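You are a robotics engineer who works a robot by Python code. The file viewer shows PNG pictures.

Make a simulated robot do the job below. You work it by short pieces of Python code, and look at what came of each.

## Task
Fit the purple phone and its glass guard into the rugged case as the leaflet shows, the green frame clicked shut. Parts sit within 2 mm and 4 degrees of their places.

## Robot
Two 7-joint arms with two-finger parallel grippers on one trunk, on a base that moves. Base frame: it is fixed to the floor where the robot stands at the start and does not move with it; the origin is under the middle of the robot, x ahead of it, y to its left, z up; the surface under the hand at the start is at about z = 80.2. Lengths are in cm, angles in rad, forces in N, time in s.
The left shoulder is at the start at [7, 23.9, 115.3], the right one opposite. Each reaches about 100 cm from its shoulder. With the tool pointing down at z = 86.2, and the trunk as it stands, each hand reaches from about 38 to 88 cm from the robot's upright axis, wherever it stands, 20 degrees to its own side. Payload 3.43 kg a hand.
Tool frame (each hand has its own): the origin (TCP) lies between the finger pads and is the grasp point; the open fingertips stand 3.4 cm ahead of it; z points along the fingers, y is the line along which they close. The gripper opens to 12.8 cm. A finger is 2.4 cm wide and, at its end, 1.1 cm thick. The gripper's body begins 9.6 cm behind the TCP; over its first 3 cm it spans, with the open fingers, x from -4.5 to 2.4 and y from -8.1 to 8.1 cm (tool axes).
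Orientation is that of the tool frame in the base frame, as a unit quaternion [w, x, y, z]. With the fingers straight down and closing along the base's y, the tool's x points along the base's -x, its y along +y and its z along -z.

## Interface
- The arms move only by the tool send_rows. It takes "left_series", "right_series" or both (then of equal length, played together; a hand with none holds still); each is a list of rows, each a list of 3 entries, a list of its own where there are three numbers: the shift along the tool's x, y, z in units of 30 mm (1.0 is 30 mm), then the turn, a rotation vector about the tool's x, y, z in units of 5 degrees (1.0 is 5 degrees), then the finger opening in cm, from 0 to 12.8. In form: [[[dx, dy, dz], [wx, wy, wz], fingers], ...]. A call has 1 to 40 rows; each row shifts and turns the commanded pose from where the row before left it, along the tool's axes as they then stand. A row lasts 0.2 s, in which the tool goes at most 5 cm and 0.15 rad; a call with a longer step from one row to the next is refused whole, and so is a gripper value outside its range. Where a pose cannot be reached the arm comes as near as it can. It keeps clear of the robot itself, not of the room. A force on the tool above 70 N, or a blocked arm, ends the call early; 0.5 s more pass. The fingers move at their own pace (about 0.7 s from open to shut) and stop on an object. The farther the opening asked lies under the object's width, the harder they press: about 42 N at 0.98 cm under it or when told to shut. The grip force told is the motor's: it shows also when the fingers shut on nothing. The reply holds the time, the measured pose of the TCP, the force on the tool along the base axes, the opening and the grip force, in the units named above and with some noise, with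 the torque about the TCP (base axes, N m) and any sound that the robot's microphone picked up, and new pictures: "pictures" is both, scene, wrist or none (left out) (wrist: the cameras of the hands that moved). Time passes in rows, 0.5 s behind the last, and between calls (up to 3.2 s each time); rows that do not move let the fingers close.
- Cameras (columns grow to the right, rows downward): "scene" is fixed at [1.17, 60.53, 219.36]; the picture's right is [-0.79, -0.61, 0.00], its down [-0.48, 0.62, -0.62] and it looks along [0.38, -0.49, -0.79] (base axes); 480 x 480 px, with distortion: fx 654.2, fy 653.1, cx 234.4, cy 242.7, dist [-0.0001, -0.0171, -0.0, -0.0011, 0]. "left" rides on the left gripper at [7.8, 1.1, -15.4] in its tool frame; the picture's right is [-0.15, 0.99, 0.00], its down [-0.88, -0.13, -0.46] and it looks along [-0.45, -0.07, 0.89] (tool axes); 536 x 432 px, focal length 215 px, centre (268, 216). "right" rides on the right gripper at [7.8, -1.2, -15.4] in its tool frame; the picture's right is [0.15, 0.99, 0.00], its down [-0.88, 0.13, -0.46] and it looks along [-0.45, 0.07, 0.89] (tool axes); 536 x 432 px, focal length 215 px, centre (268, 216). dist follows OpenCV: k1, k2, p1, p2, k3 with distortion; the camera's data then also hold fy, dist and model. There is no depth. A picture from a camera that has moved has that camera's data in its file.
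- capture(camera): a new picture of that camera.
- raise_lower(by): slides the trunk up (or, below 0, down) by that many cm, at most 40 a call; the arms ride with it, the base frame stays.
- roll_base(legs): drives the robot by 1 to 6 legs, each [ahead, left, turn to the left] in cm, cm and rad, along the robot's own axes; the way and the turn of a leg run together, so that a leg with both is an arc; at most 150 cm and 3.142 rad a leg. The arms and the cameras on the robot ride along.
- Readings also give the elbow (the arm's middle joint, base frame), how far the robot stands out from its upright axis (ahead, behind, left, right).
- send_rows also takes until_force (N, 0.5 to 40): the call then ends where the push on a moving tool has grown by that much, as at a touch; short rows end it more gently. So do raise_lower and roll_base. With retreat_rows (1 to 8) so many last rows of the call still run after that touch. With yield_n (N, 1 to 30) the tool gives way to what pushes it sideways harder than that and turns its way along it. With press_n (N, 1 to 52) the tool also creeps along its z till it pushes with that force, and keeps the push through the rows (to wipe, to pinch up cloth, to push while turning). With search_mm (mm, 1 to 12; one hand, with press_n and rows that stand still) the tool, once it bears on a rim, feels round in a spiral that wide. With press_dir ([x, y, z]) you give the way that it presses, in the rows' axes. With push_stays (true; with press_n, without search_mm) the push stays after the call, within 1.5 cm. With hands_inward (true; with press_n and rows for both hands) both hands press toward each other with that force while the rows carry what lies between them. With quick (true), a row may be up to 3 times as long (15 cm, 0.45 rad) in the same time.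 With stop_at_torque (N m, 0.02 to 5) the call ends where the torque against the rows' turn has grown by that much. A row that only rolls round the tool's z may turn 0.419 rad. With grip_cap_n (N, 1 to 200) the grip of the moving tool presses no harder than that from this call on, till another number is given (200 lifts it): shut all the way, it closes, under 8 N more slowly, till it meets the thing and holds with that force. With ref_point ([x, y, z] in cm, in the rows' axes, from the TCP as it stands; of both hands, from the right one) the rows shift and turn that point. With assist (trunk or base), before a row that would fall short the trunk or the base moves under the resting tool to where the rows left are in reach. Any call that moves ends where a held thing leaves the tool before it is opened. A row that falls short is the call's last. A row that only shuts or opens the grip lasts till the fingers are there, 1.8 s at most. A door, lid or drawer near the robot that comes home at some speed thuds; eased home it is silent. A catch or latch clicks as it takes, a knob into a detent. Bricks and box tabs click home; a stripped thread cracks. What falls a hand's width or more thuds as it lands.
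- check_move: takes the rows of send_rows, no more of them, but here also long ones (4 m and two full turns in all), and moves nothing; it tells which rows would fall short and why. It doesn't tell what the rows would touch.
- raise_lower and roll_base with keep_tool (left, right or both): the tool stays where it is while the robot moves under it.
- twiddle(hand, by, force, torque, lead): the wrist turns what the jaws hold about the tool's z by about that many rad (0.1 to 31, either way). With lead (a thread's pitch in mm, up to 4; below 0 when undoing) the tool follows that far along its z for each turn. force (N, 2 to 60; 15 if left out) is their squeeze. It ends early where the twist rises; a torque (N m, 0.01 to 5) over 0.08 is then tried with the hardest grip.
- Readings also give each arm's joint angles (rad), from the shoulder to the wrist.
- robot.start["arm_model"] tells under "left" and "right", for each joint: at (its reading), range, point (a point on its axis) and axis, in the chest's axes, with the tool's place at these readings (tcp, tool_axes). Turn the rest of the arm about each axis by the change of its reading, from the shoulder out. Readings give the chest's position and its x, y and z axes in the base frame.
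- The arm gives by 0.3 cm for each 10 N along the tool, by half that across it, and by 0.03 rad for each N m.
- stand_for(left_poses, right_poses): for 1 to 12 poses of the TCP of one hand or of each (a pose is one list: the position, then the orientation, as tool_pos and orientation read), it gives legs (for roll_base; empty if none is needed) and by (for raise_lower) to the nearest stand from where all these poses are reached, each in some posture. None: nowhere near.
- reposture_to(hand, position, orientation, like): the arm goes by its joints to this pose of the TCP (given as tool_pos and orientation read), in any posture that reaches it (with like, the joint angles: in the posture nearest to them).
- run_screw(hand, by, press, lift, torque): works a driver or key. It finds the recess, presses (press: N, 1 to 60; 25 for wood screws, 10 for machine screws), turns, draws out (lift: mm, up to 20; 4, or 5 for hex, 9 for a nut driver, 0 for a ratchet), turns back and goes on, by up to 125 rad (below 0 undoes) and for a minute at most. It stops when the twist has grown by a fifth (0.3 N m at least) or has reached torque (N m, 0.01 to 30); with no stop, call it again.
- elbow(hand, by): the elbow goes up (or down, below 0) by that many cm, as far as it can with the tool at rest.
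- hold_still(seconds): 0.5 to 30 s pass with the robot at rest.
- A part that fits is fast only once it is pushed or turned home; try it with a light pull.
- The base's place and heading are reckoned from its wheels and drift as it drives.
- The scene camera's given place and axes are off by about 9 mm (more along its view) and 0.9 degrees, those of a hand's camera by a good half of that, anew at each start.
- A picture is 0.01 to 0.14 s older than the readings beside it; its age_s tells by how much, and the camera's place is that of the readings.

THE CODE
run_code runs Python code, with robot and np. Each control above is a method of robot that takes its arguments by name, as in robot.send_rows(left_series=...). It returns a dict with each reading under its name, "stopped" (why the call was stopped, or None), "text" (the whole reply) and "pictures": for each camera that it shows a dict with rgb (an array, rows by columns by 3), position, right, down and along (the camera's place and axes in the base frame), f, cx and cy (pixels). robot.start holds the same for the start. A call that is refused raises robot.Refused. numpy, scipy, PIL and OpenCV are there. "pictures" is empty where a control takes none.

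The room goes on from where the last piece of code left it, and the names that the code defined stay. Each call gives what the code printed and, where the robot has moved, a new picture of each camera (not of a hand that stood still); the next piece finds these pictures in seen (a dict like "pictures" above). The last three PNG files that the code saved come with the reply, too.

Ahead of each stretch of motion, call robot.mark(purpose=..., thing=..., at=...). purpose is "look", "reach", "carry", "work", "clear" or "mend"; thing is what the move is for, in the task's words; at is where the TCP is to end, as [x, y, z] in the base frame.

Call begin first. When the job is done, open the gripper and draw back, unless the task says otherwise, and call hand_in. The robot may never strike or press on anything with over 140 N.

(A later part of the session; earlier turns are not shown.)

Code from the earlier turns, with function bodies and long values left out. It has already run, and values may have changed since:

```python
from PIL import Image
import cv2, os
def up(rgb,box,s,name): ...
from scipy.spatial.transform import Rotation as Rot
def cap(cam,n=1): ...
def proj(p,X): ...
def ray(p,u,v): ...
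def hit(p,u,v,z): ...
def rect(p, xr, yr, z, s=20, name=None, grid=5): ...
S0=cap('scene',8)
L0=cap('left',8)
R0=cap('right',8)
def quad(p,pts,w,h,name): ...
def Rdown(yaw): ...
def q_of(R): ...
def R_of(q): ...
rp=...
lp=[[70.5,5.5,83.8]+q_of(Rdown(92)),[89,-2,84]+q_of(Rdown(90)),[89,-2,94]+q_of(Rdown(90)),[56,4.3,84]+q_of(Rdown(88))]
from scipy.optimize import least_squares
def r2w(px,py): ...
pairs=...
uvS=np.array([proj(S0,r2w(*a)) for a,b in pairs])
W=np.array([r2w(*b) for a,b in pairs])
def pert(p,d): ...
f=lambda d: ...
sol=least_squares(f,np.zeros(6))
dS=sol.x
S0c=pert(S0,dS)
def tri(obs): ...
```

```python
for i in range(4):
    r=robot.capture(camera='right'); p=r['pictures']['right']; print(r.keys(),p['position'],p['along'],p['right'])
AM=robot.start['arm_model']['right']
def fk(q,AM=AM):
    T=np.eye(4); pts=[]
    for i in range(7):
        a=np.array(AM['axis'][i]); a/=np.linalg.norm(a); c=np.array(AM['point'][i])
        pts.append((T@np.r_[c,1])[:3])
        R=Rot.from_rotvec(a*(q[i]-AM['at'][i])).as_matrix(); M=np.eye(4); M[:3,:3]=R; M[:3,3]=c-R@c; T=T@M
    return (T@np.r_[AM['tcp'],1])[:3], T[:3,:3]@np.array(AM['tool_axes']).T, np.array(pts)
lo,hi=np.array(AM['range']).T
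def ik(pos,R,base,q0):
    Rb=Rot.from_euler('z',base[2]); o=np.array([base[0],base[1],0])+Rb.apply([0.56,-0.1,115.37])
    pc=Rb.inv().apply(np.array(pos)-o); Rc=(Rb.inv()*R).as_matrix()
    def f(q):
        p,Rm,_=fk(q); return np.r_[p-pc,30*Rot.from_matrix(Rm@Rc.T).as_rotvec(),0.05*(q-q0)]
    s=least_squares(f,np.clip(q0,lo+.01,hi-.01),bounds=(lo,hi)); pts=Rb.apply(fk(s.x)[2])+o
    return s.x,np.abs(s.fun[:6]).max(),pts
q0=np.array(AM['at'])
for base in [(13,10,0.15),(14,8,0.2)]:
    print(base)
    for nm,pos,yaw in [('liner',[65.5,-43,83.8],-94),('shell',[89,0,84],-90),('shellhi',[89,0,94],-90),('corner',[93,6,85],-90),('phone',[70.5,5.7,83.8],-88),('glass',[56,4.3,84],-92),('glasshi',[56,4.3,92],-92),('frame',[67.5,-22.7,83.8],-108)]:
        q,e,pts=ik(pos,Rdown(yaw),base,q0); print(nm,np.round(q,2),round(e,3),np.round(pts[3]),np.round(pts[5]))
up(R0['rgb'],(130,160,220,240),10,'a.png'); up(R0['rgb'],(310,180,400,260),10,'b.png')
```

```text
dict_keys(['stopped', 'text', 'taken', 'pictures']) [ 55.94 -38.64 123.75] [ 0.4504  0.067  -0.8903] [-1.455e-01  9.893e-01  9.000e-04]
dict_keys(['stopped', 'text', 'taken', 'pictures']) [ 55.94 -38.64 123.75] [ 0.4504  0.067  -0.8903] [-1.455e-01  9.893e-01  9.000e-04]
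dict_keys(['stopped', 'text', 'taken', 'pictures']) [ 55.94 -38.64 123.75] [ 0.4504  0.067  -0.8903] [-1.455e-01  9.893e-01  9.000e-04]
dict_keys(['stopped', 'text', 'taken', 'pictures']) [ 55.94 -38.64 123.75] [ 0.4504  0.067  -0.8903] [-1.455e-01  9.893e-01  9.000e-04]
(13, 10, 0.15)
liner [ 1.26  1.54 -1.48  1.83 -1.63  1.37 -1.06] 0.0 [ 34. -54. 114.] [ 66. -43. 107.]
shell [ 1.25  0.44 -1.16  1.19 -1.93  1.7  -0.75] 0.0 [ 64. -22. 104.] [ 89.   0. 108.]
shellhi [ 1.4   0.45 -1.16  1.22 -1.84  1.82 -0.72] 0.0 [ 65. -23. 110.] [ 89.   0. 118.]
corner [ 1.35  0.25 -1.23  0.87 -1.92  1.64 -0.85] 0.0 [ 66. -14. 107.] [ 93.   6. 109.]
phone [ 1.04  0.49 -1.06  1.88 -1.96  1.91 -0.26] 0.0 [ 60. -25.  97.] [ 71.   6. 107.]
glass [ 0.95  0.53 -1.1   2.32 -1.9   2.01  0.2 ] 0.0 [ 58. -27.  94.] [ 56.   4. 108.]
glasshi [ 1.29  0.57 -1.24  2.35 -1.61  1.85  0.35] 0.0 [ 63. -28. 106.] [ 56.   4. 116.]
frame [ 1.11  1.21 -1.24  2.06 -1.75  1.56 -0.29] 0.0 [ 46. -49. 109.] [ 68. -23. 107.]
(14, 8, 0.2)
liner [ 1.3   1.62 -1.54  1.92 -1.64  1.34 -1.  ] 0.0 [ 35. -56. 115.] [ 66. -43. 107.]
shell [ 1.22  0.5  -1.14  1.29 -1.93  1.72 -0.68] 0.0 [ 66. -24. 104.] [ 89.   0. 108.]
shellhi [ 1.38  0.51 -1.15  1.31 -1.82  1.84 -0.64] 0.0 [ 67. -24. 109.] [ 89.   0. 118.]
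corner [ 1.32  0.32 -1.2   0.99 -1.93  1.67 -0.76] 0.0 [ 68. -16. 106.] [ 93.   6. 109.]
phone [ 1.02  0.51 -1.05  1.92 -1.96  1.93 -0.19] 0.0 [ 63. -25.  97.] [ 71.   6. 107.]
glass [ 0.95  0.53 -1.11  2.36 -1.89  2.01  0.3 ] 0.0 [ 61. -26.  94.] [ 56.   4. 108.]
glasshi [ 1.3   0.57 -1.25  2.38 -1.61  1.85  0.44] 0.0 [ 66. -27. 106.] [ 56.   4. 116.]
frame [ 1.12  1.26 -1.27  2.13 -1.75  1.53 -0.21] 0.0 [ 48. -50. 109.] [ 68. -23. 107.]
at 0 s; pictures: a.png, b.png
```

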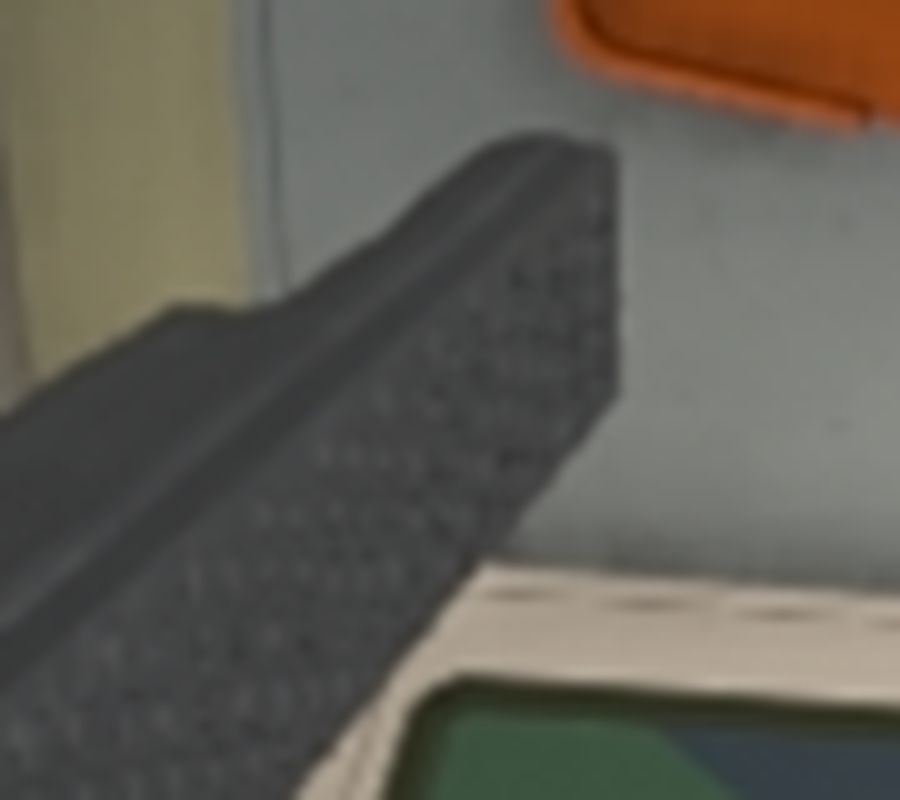

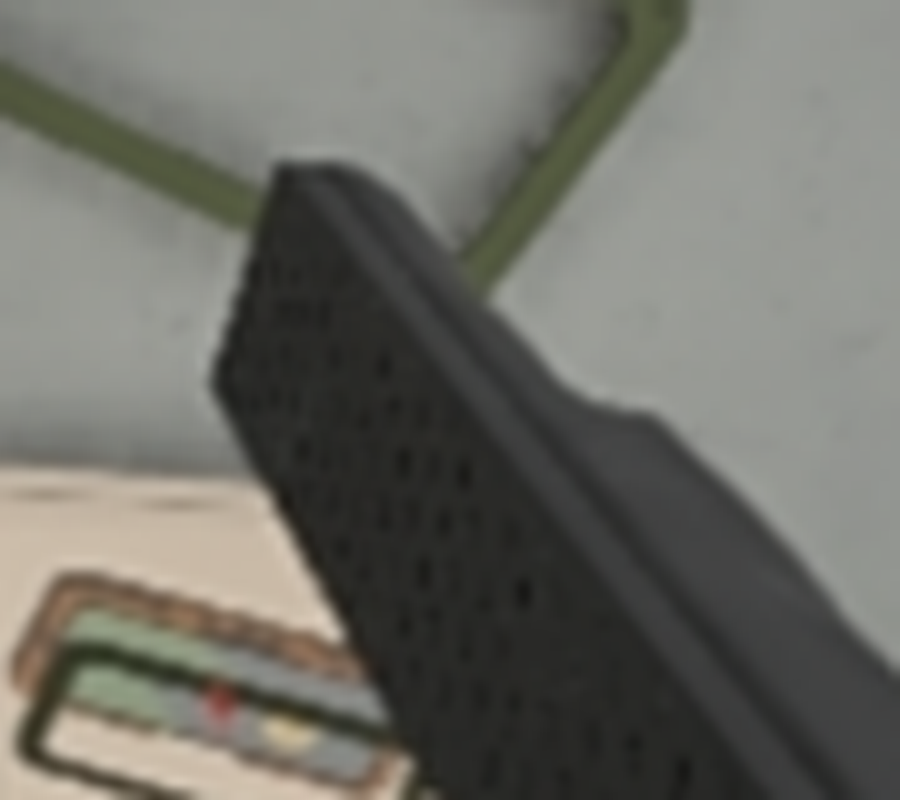

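```python
ST={'r':robot.start}
def pose(r=None):
    r=r or ST['r']; return np.array(r['right_tool_pos'],float),R_of(r['right_orientation'])
def yaw_of(R):
    x=R.apply([-1,0,0]); return np.degrees(np.arctan2(x[1],x[0]))
def show(r):
    p,R=pose(r); print('t',r['clock'],'pos',p,'yaw %.2f'%yaw_of(R),'z',np.round(R.apply([0,0,1]),4),'w',r['right_width'],'grip',r['right_finger_force'],'F',r['right_ft_force'],'M',r['right_moment'],'stop',r['stopped'])
    print('   q',r['right_joint angles'],'elbow',r['right_elbow'],'chest',r['chest position'])
    ex={k:v for k,v in r.items() if k not in robot.start}
    if ex: print('   EXTRA',ex)
def rows_from(p0,R0_,poses):
    rows=[]
    for p,R,w in poses:
        rows.append([(R0_.inv().apply(p-p0)/3).tolist(),(np.degrees((R0_.inv()*R).as_rotvec())/5).tolist(),float(w)]); p0,R0_=p,R
    return rows
def path(wps,R1,w0,w1,v=3.0,wr=0.11,start=None,nmin=3,rnd=3.0,rot_span=(0,1),w_span=(0,1)):
    p0,Ra=start or pose()
    pts=[p0]+[np.array(w,float) for w in wps]; dense=[pts[0]]
    for i in range(1,len(pts)-1):
        a,b,c=pts[i-1],pts[i],pts[i+1]; la,lc=np.linalg.norm(a-b),np.linalg.norm(c-b)
        A=b+(a-b)/la*min(rnd,la*.5); C=b+(c-b)/lc*min(rnd,lc*.5)
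        dense+=[(1-t)**2*A+2*t*(1-t)*b+t*t*C for t in np.linspace(0,1,12)]
    dense=np.array(dense+[pts[-1]]); s=np.r_[0,np.cumsum(np.linalg.norm(np.diff(dense,axis=0),axis=1))]
    rv=(Ra.inv()*R1).as_rotvec()
    n=int(max(nmin,np.ceil(1.5*s[-1]/v),np.ceil(1.5*np.linalg.norm(rv)/wr/(rot_span[1]-rot_span[0]))))
    out=[]
    for t in np.arange(1,n+1)/n:
        u=3*t*t-2*t**3
        ur=np.clip((u-rot_span[0])/(rot_span[1]-rot_span[0]),0,1); uw=np.clip((u-w_span[0])/(w_span[1]-w_span[0]),0,1)
        out.append((np.array([np.interp(u*s[-1],s,dense[:,k]) for k in range(3)]),Ra*Rot.from_rotvec(rv*ur),w0+(w1-w0)*uw))
    return rows_from(p0,Ra,out)
def still(w,n): return [[[0,0,0],[0,0,0],float(w)] for i in range(n)]
LOG=[]
def send(rows,**kw):
    r=robot.send_rows(right_series=rows,**kw); ST['r']=r; LOG.append(r); show(r); return r
V={}
def view(name,n=8):
    p=cap('right',n); p['tp'],p['tR']=pose(); p['w']=ST['r']['right_width']; V[name]=p; return p
R0['tp'],R0['tR']=pose(); R0['w']=12.82; V['0']=R0
tp,tR=pose()
print(tR.inv().apply(R0['position']-tp),[tR.inv().apply(R0[k]) for k in('right','down','along')])
tips=np.array([[1.2,-6.4,3.4],[-1.2,-6.4,3.4],[1.2,6.4,3.4],[-1.2,6.4,3.4]])
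print(proj(R0,tp+tR.apply(tips)))
rows=path([[65.5,-43.2,92]],Rdown(-94),12.8,10.5,wr=0.14)
print(len(rows),robot.check_move(right_series=rows)['text'])
robot.mark(purpose='reach',thing='orange liner of the rugged case',at=[65.5,-43.2,84])
send(rows+still(10.5,1)); p=view('1')
print(ST['r']['text'])
rect(p,(48,78),(-58,-12),80.5,26,'a.png',grid=2); up(p['rgb'],(170,80,370,260),5,'b.png')
```

```text
[  7.67070469  -1.27       -15.3446893 ] [array([ 1.45501509e-01,  9.89300000e-01, -6.08998491e-04]), array([-0.87998744,  0.1291    , -0.45716089]), array([-0.4521797 ,  0.067     ,  0.88939742])]
[[200.65563571 176.47964845]
 [200.55585221 200.92408384]
 [338.96473907 195.83897893]
 [331.78776629 218.30323564]]
18 every row is in reach
t 4.8 pos [ 65.32 -43.05  92.31] yaw -93.73 z [-2.8e-03  1.0e-04 -1.0e+00] w 10.52 grip 0.0 F [-0.3, 0.2, -0.1] M [0.01, -0.01, 0.02] stop None
   q [1.531, 0.958, -1.484, 1.491, -1.6, 1.621, -0.974] elbow [34.44, -57.11, 114.5] chest [0.55, -0.12, 115.37]
   EXTRA {"right joints allow a turn about the tool's z of": [3.84, -1.92]}
clock: 4.8
left_tool_pos: [57.68, 10.74, 109.67]
left_orientation: [-0.001, -0.001, 1.0, 0.001]
left_ft_force: [-0.2, -0.3, 0.3]
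left_moment: [0.02, -0.01, 0.0]
left_width: 12.8
left_finger_force: 0.0
left_joint angles: [1.791, 0.489, -1.381, 1.735, -1.326, 1.822, -1.845]
left_elbow: [45.43, 41.22, 124.36]
right_tool_pos: [65.32, -43.05, 92.31]
right_orientation: [-0.001, 0.73, 0.684, -0.001]
right_ft_force: [-0.3, 0.2, -0.1]
right_moment: [0.01, -0.01, 0.02]
right_width: 10.52
right_finger_force: 0.0
right_joint angles: [1.531, 0.958, -1.484, 1.491, -1.6, 1.621, -0.974]
right_elbow: [34.44, -57.11, 114.5]
right joints allow a turn about the tool's z of: [3.84, -1.92]
trunk travel left (down, up): [-63.3, 30.7]
robot x, y, heading: [-0.09, 0.07, -0.002]
stands out: [72.4, 29.9, 48.4, 64.6]
chest position: [0.55, -0.12, 115.37]
chest axes: [[1.0, 0.0, -0.0044], [0.0, 1.0, 0.001], [0.0044, -0.001, 1.0]]
at 5 s; pictures: scene, right, a.png, b.png
```

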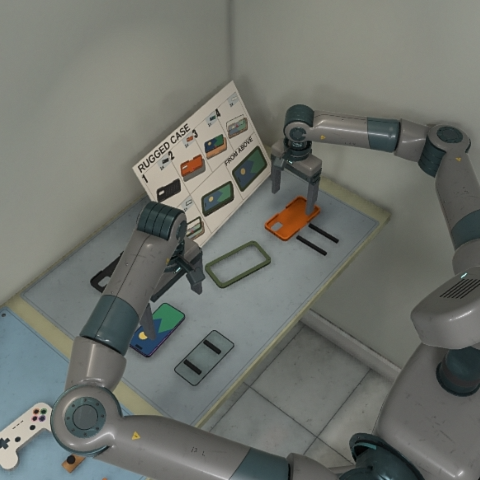

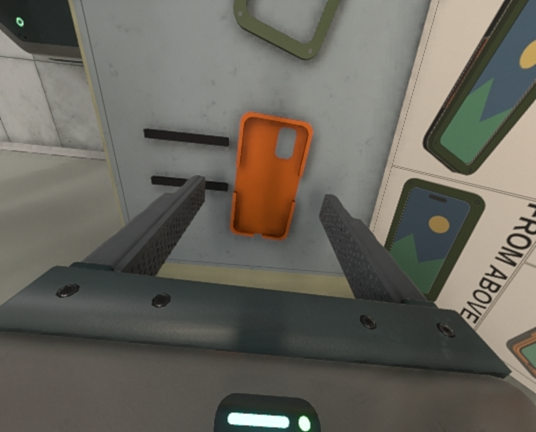

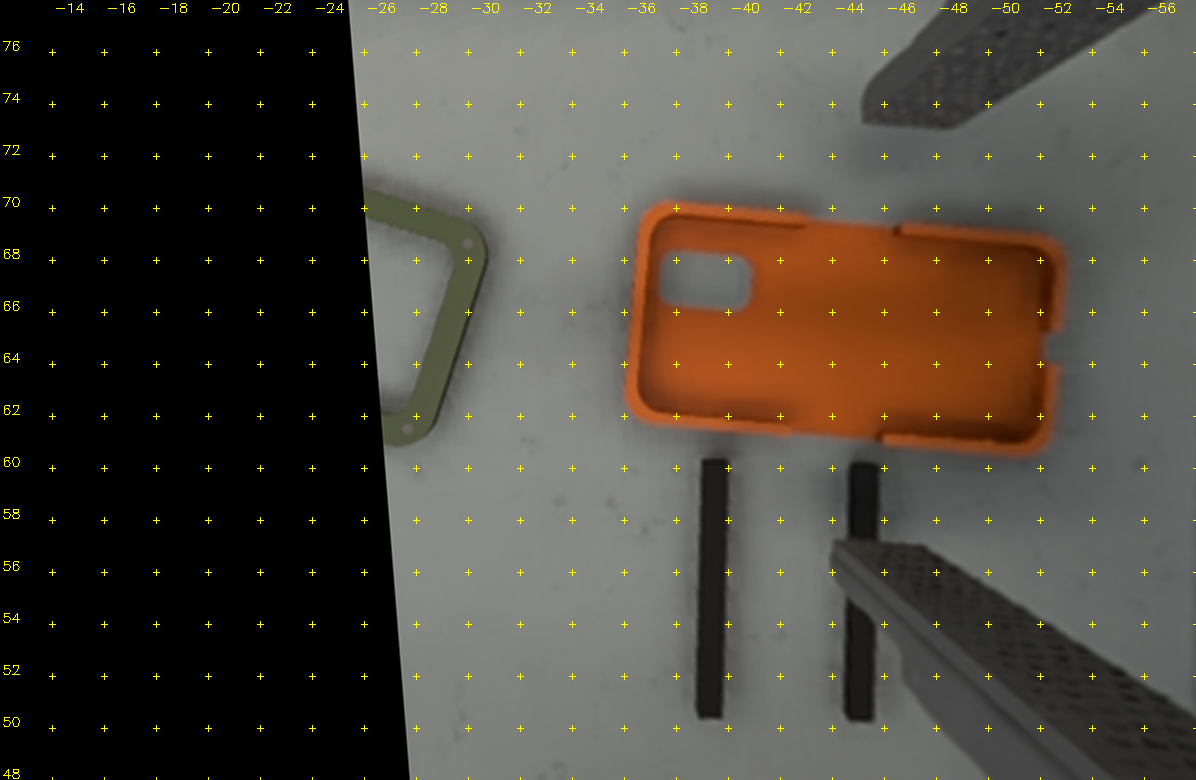

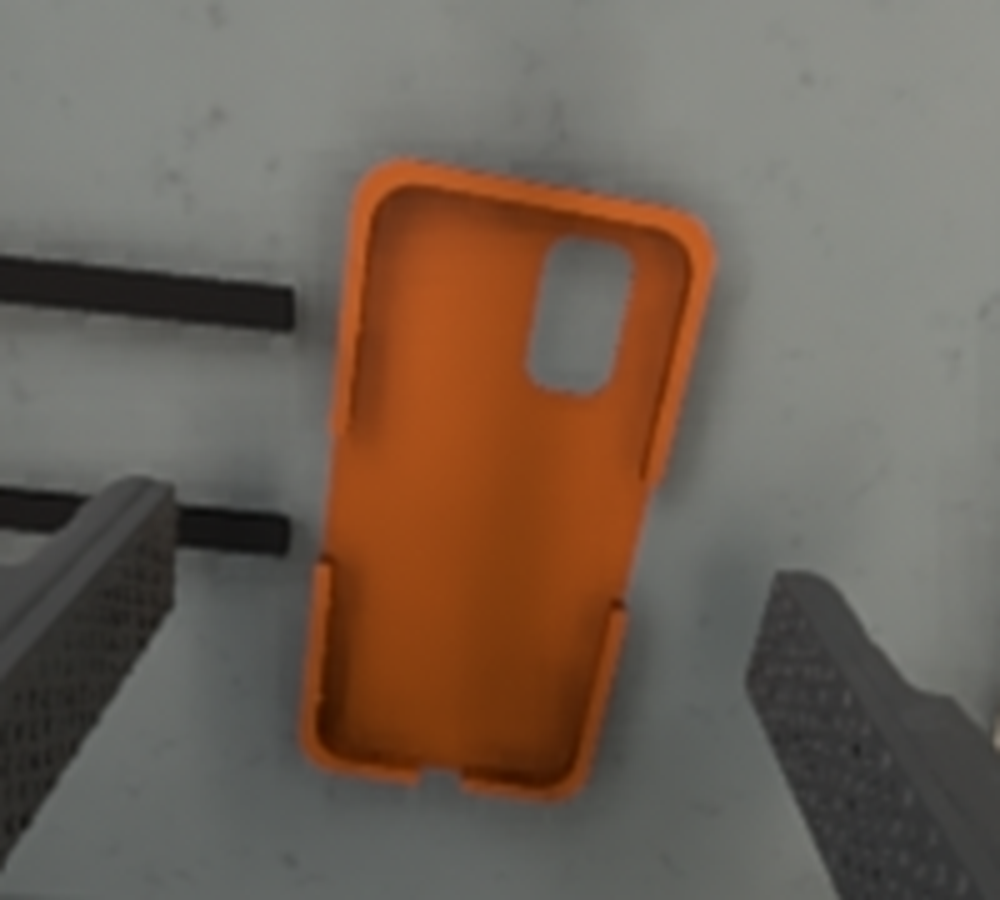

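```python
for k,p in V.items():
    print(k,p['tR'].inv().apply(p['position']-p['tp']),[np.round(p['tR'].inv().apply(p[a]),4) for a in('right','down','along')])
def enh(p,xr,yr,z,s,name):
    im=rect(p,xr,yr,z,s).astype(np.float32).mean(2)
    d=im-cv2.medianBlur(im.astype(np.uint8),31); o=np.clip(128+d*8,0,255).astype(np.uint8); Image.fromarray(o).save(name); return d
enh(V['0'],(44,82),(-62,-22),80.2,26,'a.png'); enh(V['1'],(44,82),(-62,-22),80.2,26,'b.png')
up(V['1']['rgb'],(185,165,345,230),8,'c.png')
```

```text
0 [  7.67070469  -1.27       -15.3446893 ] [array([ 1.455e-01,  9.893e-01, -6.000e-04]), array([-0.88  ,  0.1291, -0.4572]), array([-0.4522,  0.067 ,  0.8894])]
1 [  7.72226702  -1.00727025 -15.29792465] [array([ 0.1439,  0.9896, -0.0013]), array([-0.8807,  0.1275, -0.4562]), array([-0.4512,  0.0668,  0.89  ])]
at 5 s; pictures: a.png, b.png, c.png
```

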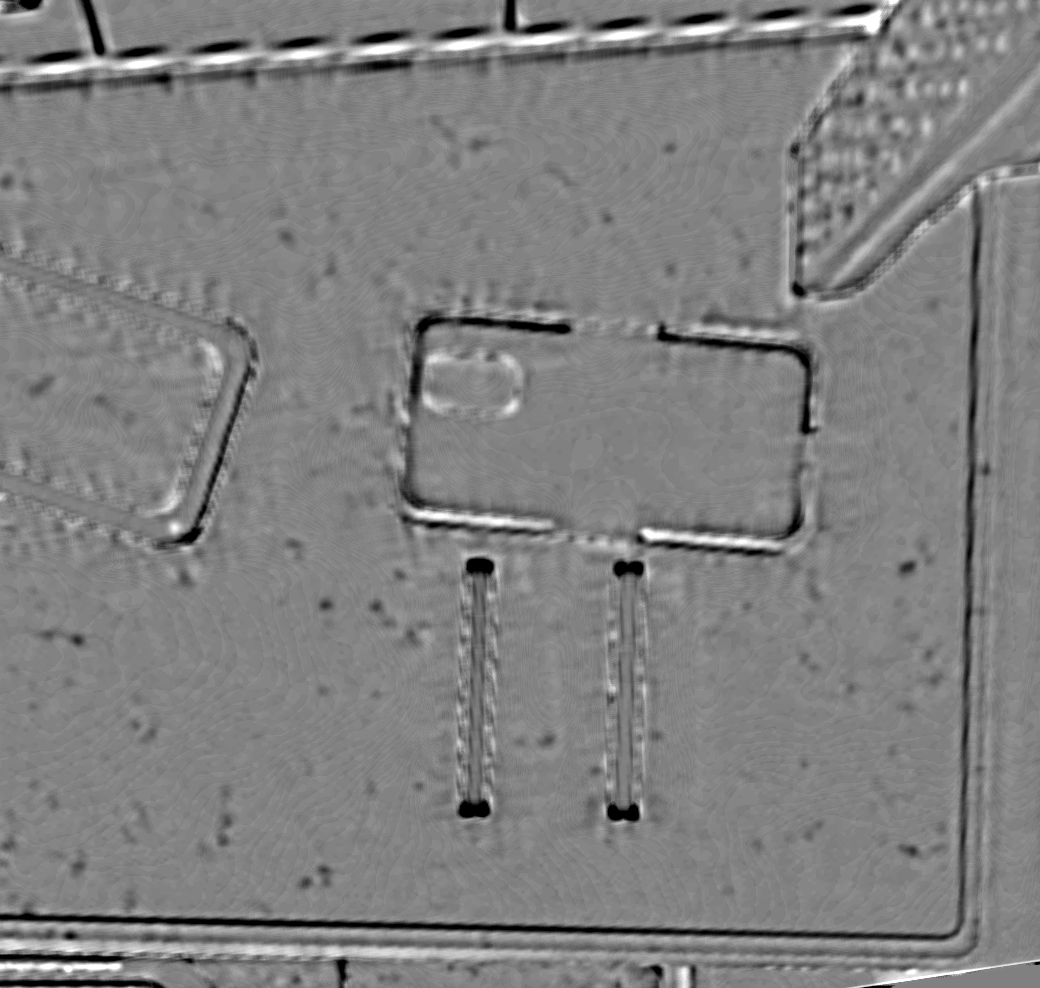

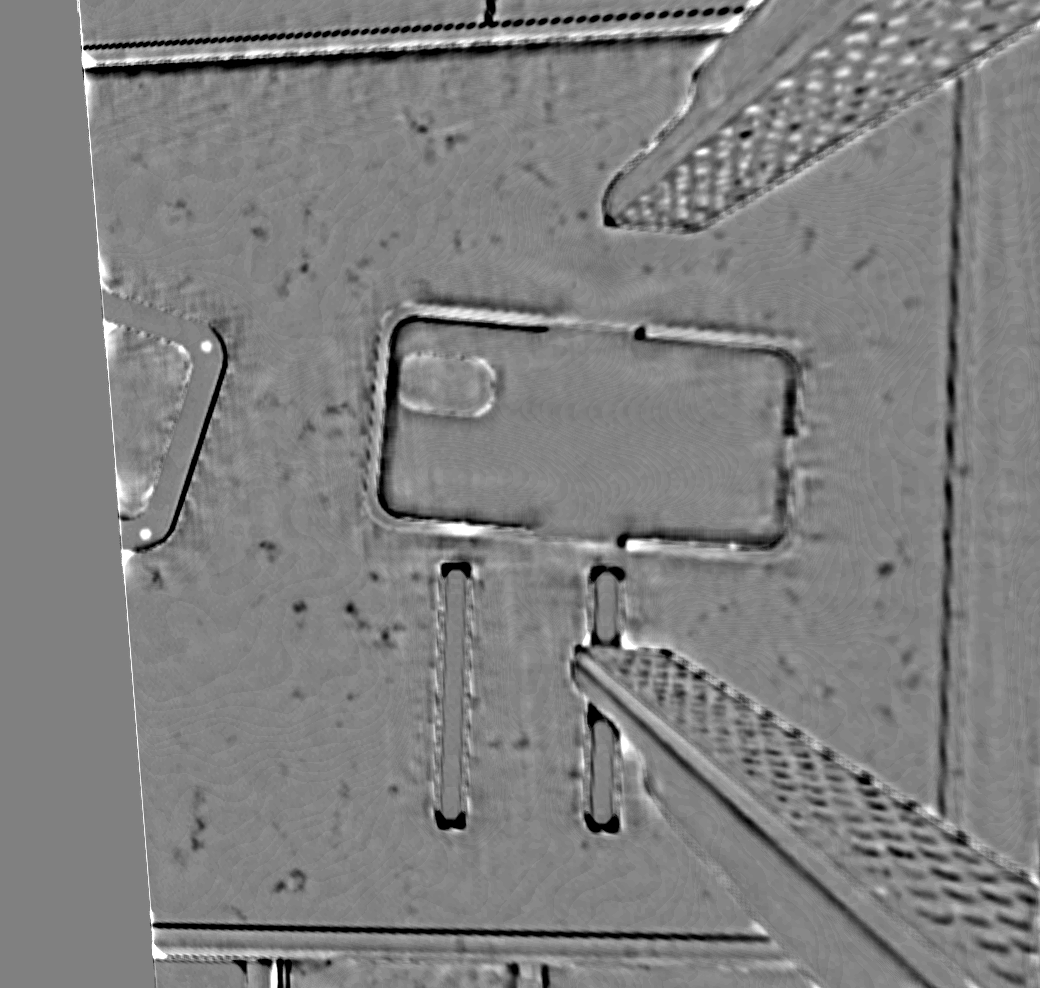

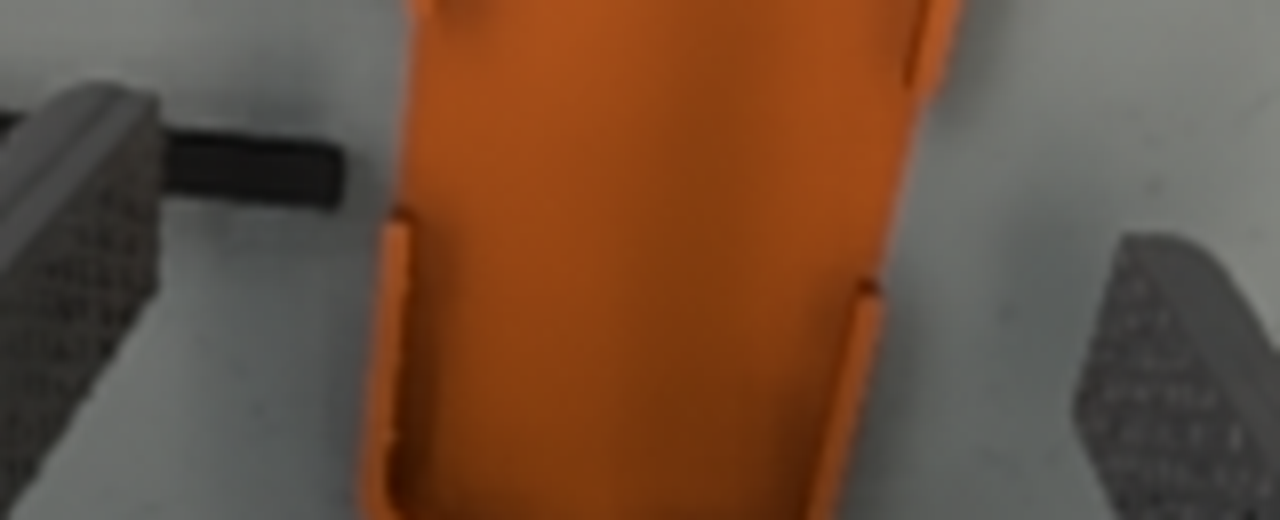

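```python
Mpos=np.array([7.82,-1.16,-15.40])
_r=np.array([0.1462,0.9893,0.0]); _r/=np.linalg.norm(_r); _a=np.array([-0.4503,0.0666,0.8904]); _a-=_r*(_a@_r); _a/=np.linalg.norm(_a)
MR=Rot.from_matrix(np.stack([_r,np.cross(_a,_r),_a],1))
def camR(p): return Rot.from_matrix(np.stack([p['right'],p['down'],p['along']],1))
def tool_of(p):
    R=camR(p)*MR.inv(); return p['position']-R.apply(Mpos),R
def mkcam(tp,tR,dm,rgb=None):
    M=(tR*Rot.from_rotvec(dm[3:6])*MR).as_matrix()
    return dict(position=tp+tR.apply(Mpos+dm[:3]),right=M[:,0],down=M[:,1],along=M[:,2],f=215.1,cx=267.5,cy=215.5,rgb=rgb,tp=tp,tR=tR)
CAL=dict(dm=np.zeros(6),zt=80.2,dv={})
def cam(k,dm=None,dv=None):
    p=V[k]; tp,tR=tool_of(p); dm=CAL['dm'] if dm is None else dm; dv=CAL['dv'].get(k,np.zeros(6)) if dv is None else dv
    return mkcam(tp+dv[:3],Rot.from_rotvec(dv[3:])*tR,dm,p['rgb'])
def hp(c,xr,yr,s):
    c=dict(c); c['rgb']=c['rgb'].astype(np.float32)
    im=rect(c,xr,yr,CAL['zt'],s); g=im.mean(2)
    d=(cv2.GaussianBlur(g,(0,0),s*0.08)-cv2.GaussianBlur(g,(0,0),s*0.35))/np.maximum(cv2.GaussianBlur(g,(0,0),s*0.35),10)
    gb=cv2.GaussianBlur(g,(0,0),s*0.12); gr=np.hypot(*np.gradient(gb))*s/np.maximum(gb,10)
    bad=((im.max(2)-im.min(2))/np.maximum(g,1)>0.2)|(g<70)|(gr>0.45)
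    bad=cv2.dilate(bad.astype(np.uint8),np.ones((int(s*0.9),)*2,np.uint8))>0
    return d.astype(np.float32),bad
def match(a,b,xr,yr,sr=1.5,s=16,hw=0.8,thr=0.75):
    ca,cb=cam(a),cam(b); da,ba=hp(ca,xr,yr,s); db,bb=hp(cb,xr,yr,s)
    h=int(hw*s); R=int(sr*s); out=[]
    mn=(da==cv2.erode(da,np.ones((s,s),np.uint8)))&(da<-0.012)&~ba
    for i,j in zip(*np.nonzero(mn)):
        if min(i,j)<h+R or i>=da.shape[0]-h-R or j>=da.shape[1]-h-R: continue
        if ba[i-h:i+h+1,j-h:j+h+1].mean()>0.05: continue
        c=cv2.matchTemplate(db[i-h-R:i+h+R+1,j-h-R:j+h+R+1],da[i-h:i+h+1,j-h:j+h+1],cv2.TM_CCOEFF_NORMED)
        y,x=np.unravel_index(c.argmax(),c.shape)
        if c[y,x]<thr or min(x,y)==0 or max(x,y)==2*R or bb[i+y-R,j+x-R]: continue
        dy=y-R+0.5*(c[y-1,x]-c[y+1,x])/(c[y-1,x]-2*c[y,x]+c[y+1,x]); dx=x-R+0.5*(c[y,x-1]-c[y,x+1])/(c[y,x-1]-2*c[y,x]+c[y,x+1])
        A=np.array([xr[1]-i/s,yr[1]-j/s,CAL['zt']]); B=A-[dy/s,dx/s,0]
        out.append(np.r_[proj(ca,A),proj(cb,B),A[:2],B[:2]])
    out=np.array(out)
    if len(out)<5: print('few',a,b,len(out)); return None
    H,inl=cv2.estimateAffine2D(out[:,4:6].copy(),out[:,6:8].copy(),ransacReprojThreshold=0.12)
    print(a,b,len(out),inl.sum(),'shift',np.round((out[:,6:8]-out[:,4:6])[inl[:,0]>0].mean(0),3)); return out[inl[:,0]>0,:4]
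def hits(c,uv,z):
    d=c['along']+np.outer((uv[:,0]-c['cx'])/c['f'],c['right'])+np.outer((uv[:,1]-c['cy'])/c['f'],c['down'])
    return c['position']+d*((z-c['position'][2])/d[:,2])[:,None]
MT={('0','1'):match('0','1',(44,80),(-60,-22))}
FO=[(12.82,np.array([[191.3,174.5],[191.6,199.0],[337.2,195.8],[330.5,218.0]])),(10.52,np.array([[204.6,176.4],[204.4,200.6],[324.8,193.9],[318.5,216.4]]))]
def bundle(loose=(),verbose=True,sp=0.08,sr=0.002):
    ks=sorted({k for ab in MT for k in ab})
    def f(x):
        dm=x[:6]; zt=x[6]; g,tz,hw=x[7:10]; dv={k:x[10+6*i:16+6*i] for i,k in enumerate(ks)}
        C={k:cam(k,dm,dv[k]) for k in ks}
        res=[dm[:3]/0.4,dm[3:]/0.007,[(zt-80.2)/0.3,g/0.3,(tz-3.4)/0.08,(hw-1.2)/0.1]]
        for k in ks: res+=[dv[k][:3]/sp,dv[k][3:]/sr]
        for (a,b),m in MT.items():
            res.append(((hits(C[a],m[:,:2],zt)-hits(C[b],m[:,2:],zt))[:,:2]/0.04).ravel())
        c=mkcam(np.zeros(3),Rot.identity(),dm)
        for w,uv in FO:
            y=w/2+g; res.append(((proj(c,[[hw,-y,tz],[-hw,-y,tz],[hw,y,tz],[-hw,y,tz]])-uv)/0.4).ravel())
        return np.concatenate(res)
    s=least_squares(f,np.r_[CAL['dm'],CAL['zt'],0,3.4,1.2,np.zeros(6*len(ks))],loss='soft_l1',f_scale=2)
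    x=s.x; sd=np.sqrt(np.diag(np.linalg.inv(s.jac.T@s.jac)))
    CAL.update(dm=x[:6],zt=x[6],fing=x[7:10],dv={k:x[10+6*i:16+6*i] for i,k in enumerate(ks)})
    if verbose:
        print('dm',np.round(x[:10],4),'\nsd',np.round(sd[:10],4),'rms',np.sqrt(np.mean(s.fun**2)))
        for k in ks: print(k,np.round(CAL['dv'][k],4),'tcp',np.round(cam(k)['tp'],2),'read',V[k]['tp'])
    return s
s=bundle(); print(np.round(s.fun[-16:],1))
MT[('0','1')]=match('0','1',(44,80),(-60,-22),sr=0.5); s=bundle()
```

```text
0 1 40 40 shift [-0.042  0.794]
dm [-3.71000e-01  3.38900e-01  5.56200e-01 -1.00000e-04 -1.40000e-03
 -3.90000e-03  8.03031e+01  1.44600e-01  3.38900e+00  1.15740e+00] 
sd [0.0796 0.0584 0.1853 0.0023 0.0019 0.0023 0.2002 0.059  0.0782 0.0176] rms 0.5120573092596312
0 [-0.0066  0.0259  0.004   0.0007 -0.0004 -0.0003] tcp [ 63.76 -37.45 108.36] read [ 63.58 -37.37 108.39]
1 [ 0.0066 -0.0259 -0.0112  0.0003  0.0005  0.0003] tcp [ 65.48 -43.2   92.2 ] read [ 65.32 -43.05  92.31]
[ 0.1  0.1 -0.1 -0.1  0.3 -0.3 -0.9 -0.1  0.2  0.2 -0.4  0.2  0.6  0.
 -0.1 -0.1]
0 1 44 44 shift [0.004 0.001]
dm [-3.62300e-01  3.47200e-01  5.57100e-01  3.00000e-04 -1.80000e-03
 -3.80000e-03  8.03045e+01  1.45100e-01  3.38900e+00  1.15770e+00] 
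sd [0.0791 0.0556 0.1848 0.0022 0.0019 0.0023 0.2    0.0588 0.0782 0.0175] rms 0.5307946868267995
0 [-0.011   0.0294  0.0009  0.0006 -0.0004 -0.0003] tcp [ 63.75 -37.44 108.35] read [ 63.58 -37.37 108.39]
1 [ 0.011  -0.0294 -0.0082  0.0003  0.0004  0.0002] tcp [ 65.48 -43.2   92.21] read [ 65.32 -43.05  92.31]
at 5 s; pictures: none, as the robot has not moved
```

```python
from scipy.ndimage import map_coordinates
# part frame: u along the length (toward the camera-hole end, +y at ang 0), v across (+x at ang 0)
def rr(L,W,r,nl=40,nw=18,nc=6):
    P=[];N=[]
    for sg in(1,-1):
        for t in np.linspace(-1,1,nl): P.append([t*(L/2-r),sg*W/2]);N.append([0,sg])
        for t in np.linspace(-1,1,nw): P.append([sg*L/2,t*(W/2-r)]);N.append([sg,0])
    for a in(1,-1):
        for b in(1,-1):
            for t in np.linspace(0,np.pi/2,nc+2)[1:-1]:
                n=[a*np.cos(t),b*np.sin(t)]; P.append([a*(L/2-r)+r*n[0],b*(W/2-r)+r*n[1]]);N.append(n)
    return np.array(P),np.array(N,float)
def tow(uv,x,y,ang,z):
    a=np.radians(ang); U=np.array([-np.sin(a),np.cos(a)]); Vv=np.array([np.cos(a),np.sin(a)]); uv=np.atleast_2d(uv)
    xy=np.array([x,y])+np.outer(uv[:,0],U)+np.outer(uv[:,1],Vv); return np.c_[xy,np.broadcast_to(z,len(xy))]
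def outline(c,m,mode='sil'):
    P,N=rr(m['L'],m['W'],m['r']); X=tow(P+[m.get('u0',0),m.get('v0',0)],m['x'],m['y'],m['ang'],0.); Nw=tow(N,0,0,m['ang'],0.)
    facing=((c['position']-X)*Nw).sum(1)>0
    z0=m['z']+m.get('su',0)*P[:,0]+m.get('sv',0)*P[:,1]
    X[:,2]=z0+{'sil':np.where(facing,0,m['h']),'hole':np.where(facing,m['h'],0),'top':m['h'],'bot':0}[mode]
    return X,Nw,P
def edges(c,F,X,Nw,rng=3.0,sign=-1,thr=8):
    uv=proj(c,X); T=np.cross([0,0,1.],Nw); t=proj(c,X+T*0.02)-uv; t/=np.linalg.norm(t,axis=1)[:,None]
    n=np.c_[t[:,1],-t[:,0]]; n*=np.sign(((proj(c,X+Nw*0.02)-uv)*n).sum(1))[:,None]
    ss=np.arange(-rng-1.5,rng+1.51,0.1); prof=0
    for o in(-1,0,1):
        Q=uv[:,None]+n[:,None]*ss[None,:,None]+t[:,None]*o; prof=prof+map_coordinates(F,[Q[...,1],Q[...,0]],order=3,mode='nearest')/3
    from scipy.ndimage import gaussian_filter1d
    g=gaussian_filter1d(prof,5,axis=1,order=1)*10; g=np.abs(g) if sign==0 else sign*g
    g[:,np.abs(ss)>rng]=-1e9; k=g.argmax(1); ok=(g.max(1)>thr)&(np.abs(ss[k])<rng-0.15)
    ok&=(uv[:,0]>4)&(uv[:,1]>4)&(uv[:,0]<F.shape[1]-5)&(uv[:,1]<F.shape[0]-5)
    return uv+n*ss[k][:,None],n,ok
def fit(m,free,items,rngs=(5,2.5,1.5),prior={},verbose=True):
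    # items: (camera, feature image, mode, sign, mask(P,uv), overrides(m), thr)
    m=dict(m)
    for rng in rngs:
        obs=[]
        for c,F,mode,sign,mask,ov,thr in items:
            X,Nw,P=outline(c,ov(m) if ov else m,mode); e,n,ok=edges(c,F,X,Nw,rng,sign,thr)
            if mask: ok&=mask(P,e)
            obs.append((e,n,ok))
        def f(x):
            mm=dict(m,**dict(zip(free,x)))
            return np.concatenate([((proj(it[0],outline(it[0],it[5](mm) if it[5] else mm,it[2])[0])-e)*n).sum(1)[ok] for it,(e,n,ok) in zip(items,obs)]+[[(mm[k]-a)/b*0.5 for k,(a,b) in prior.items()]])
        s=least_squares(f,[m[k] for k in free],loss='cauchy',f_scale=0.2*rng); m.update(zip(free,map(float,s.x)))
    sd=np.sqrt(np.diag(np.linalg.pinv(s.jac.T@s.jac)))*0.3
    if verbose: print({k:(round(m[k],3),round(float(e),3)) for k,e in zip(free,sd)},'n',[int(o[2].sum()) for o in obs],'mad',np.median(np.abs(s.fun)).round(3))
    m['_obs']=obs; return m
def overlay(c,curves,box,s,name,gam=1.0):
    x0,y0,x1,y1=box; im=(255*(c['rgb'][y0:y1,x0:x1]/255.)**gam).astype(np.uint8)
    im=cv2.resize(im,None,fx=s,fy=s,interpolation=cv2.INTER_CUBIC)
    for X,col in curves:
        uv=proj(c,X) if np.shape(X)[1]==3 else X
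        for u,v in uv: cv2.circle(im,(int(round((u-x0+.5)*s-.5)),int(round((v-y0+.5)*s-.5))),1,col,-1)
    Image.fromarray(im).save(name)
For=lambda c:c['rgb'][...,0].astype(float)-c['rgb'][...,2]
mk=lambda P,e:(np.abs(P[:,0])>2.3)&~((P[:,0]<0)&(np.abs(P[:,1])<1.2))
c0,c1=cam('0'),cam('1'); zt=CAL['zt']
lin=dict(x=65.5,y=-44.8,ang=-4,L=16,W=8.4,r=1.2,z=zt,h=1.1)
lin=fit(lin,['x','y','ang','L','W','r','h'],[(c,For(c),'sil',-1,mk,None,10) for c in(c0,c1)])
hole=dict(lin,u0=5.3,v0=1.6,L=3.6,W=2.3,r=0.6,h=0.2)
hole=fit(hole,['u0','v0','L','W','r','h'],[(c,For(c),'hole',1,None,None,10) for c in(c0,c1)])
overlay(c1,[(outline(c1,lin,'top')[0],(0,255,0)),(outline(c1,lin,'bot')[0],(0,0,255)),(outline(c1,hole,'hole')[0],(0,255,0))],(215,100,335,250),7,'a.png')
rect(c1,(56,72),(-55,-35),zt+lin['h'],55,'b.png',grid=1);rect(c0,(56,72),(-55,-35),zt+lin['h'],55,'c.png',grid=1);
```

```text
{'x': (65.76, 0.006), 'y': (-44.547, 0.015), 'ang': (-4.776, 0.057), 'L': (15.636, 0.031), 'W': (8.084, 0.021), 'r': (1.189, 0.034), 'h': (1.168, 0.052)} n [104, 104] mad 0.105
{'u0': (5.114, 0.005), 'v0': (1.4, 0.005), 'L': (3.548, 0.011), 'W': (2.157, 0.01), 'r': (0.769, 0.025), 'h': (0.181, 0.057)} n [140, 140] mad 0.027
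at 5 s; pictures: a.png, b.png, c.png
```

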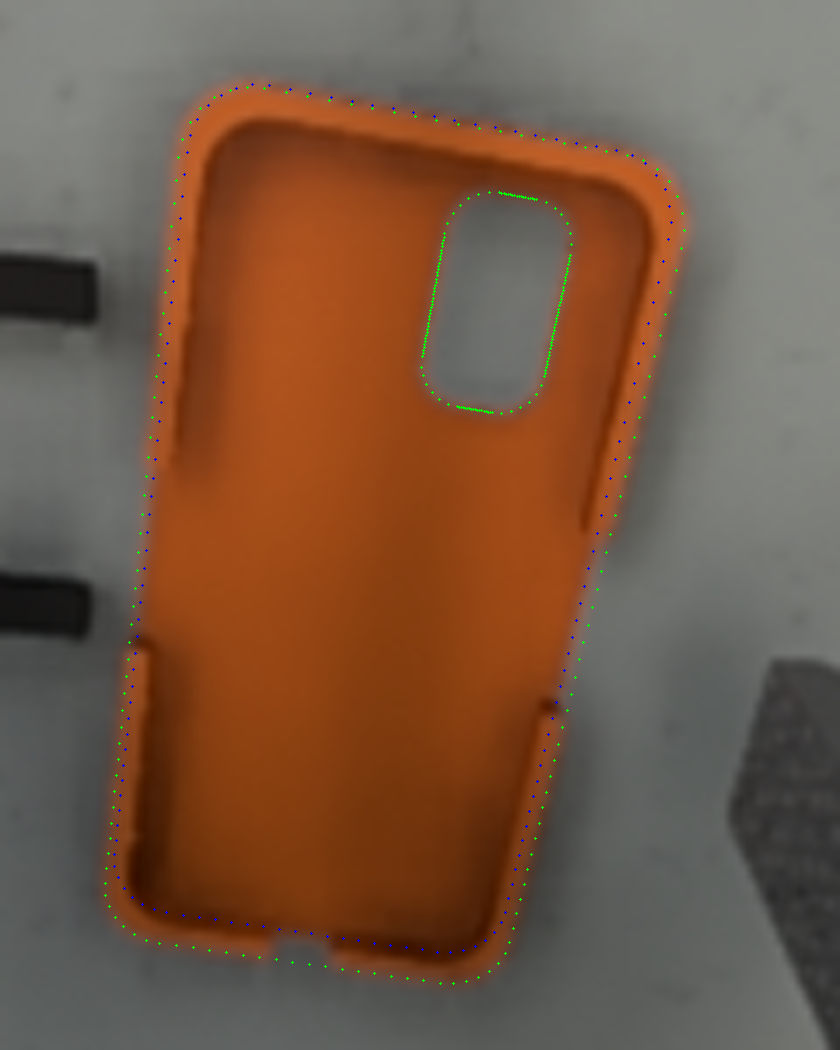

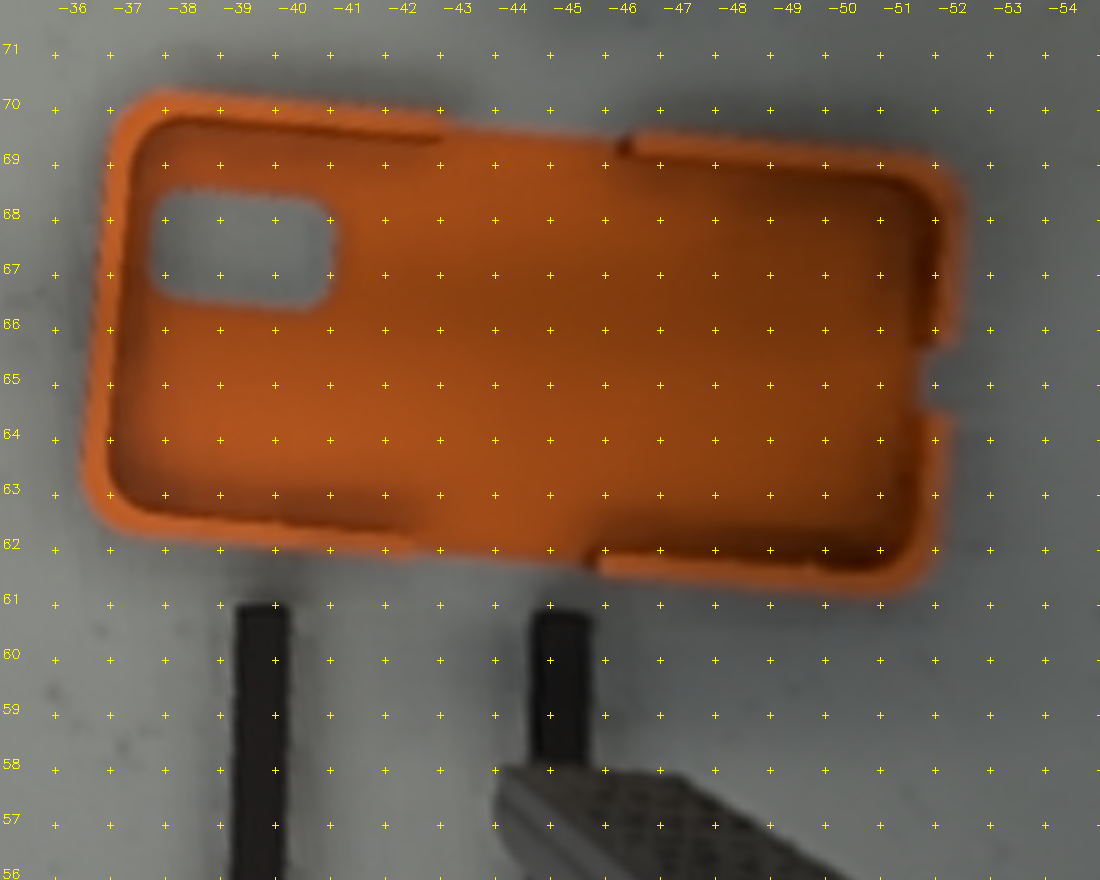

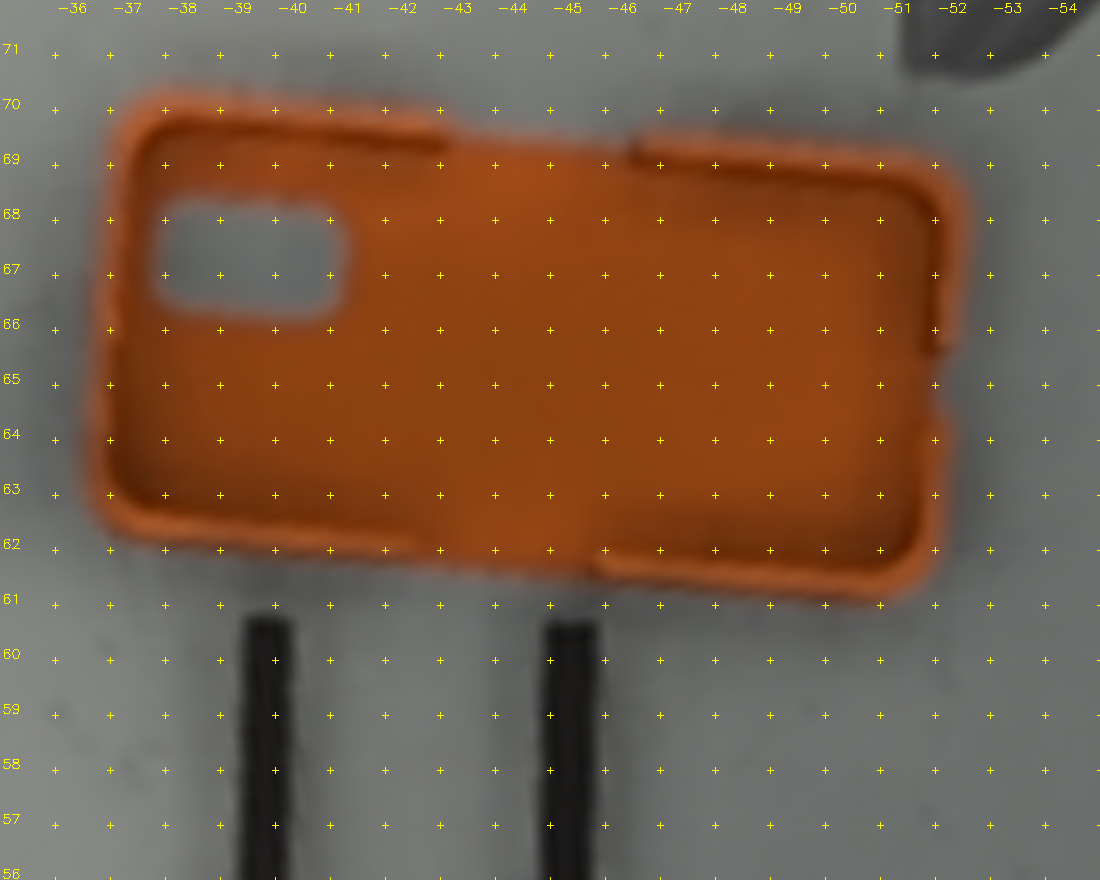

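```python
Lg=dict(L0); Lg['rgb']=(255*np.clip(L0['rgb']/130.,0,1)**0.6).astype(np.uint8)
rect(Lg,(82,96),(-13,9),81.3,50,'a.png',grid=1)
Lg['rgb']=(255*np.clip((L0['rgb']-12.)/30.,0,1)).astype(np.uint8)
rect(Lg,(82,96),(-13,9),81.3,50,'b.png',grid=1);
up(V['1']['rgb'],(380,0,536,180),6,'c.png')
```

```text
at 5 s; pictures: a.png, b.png, c.png
```

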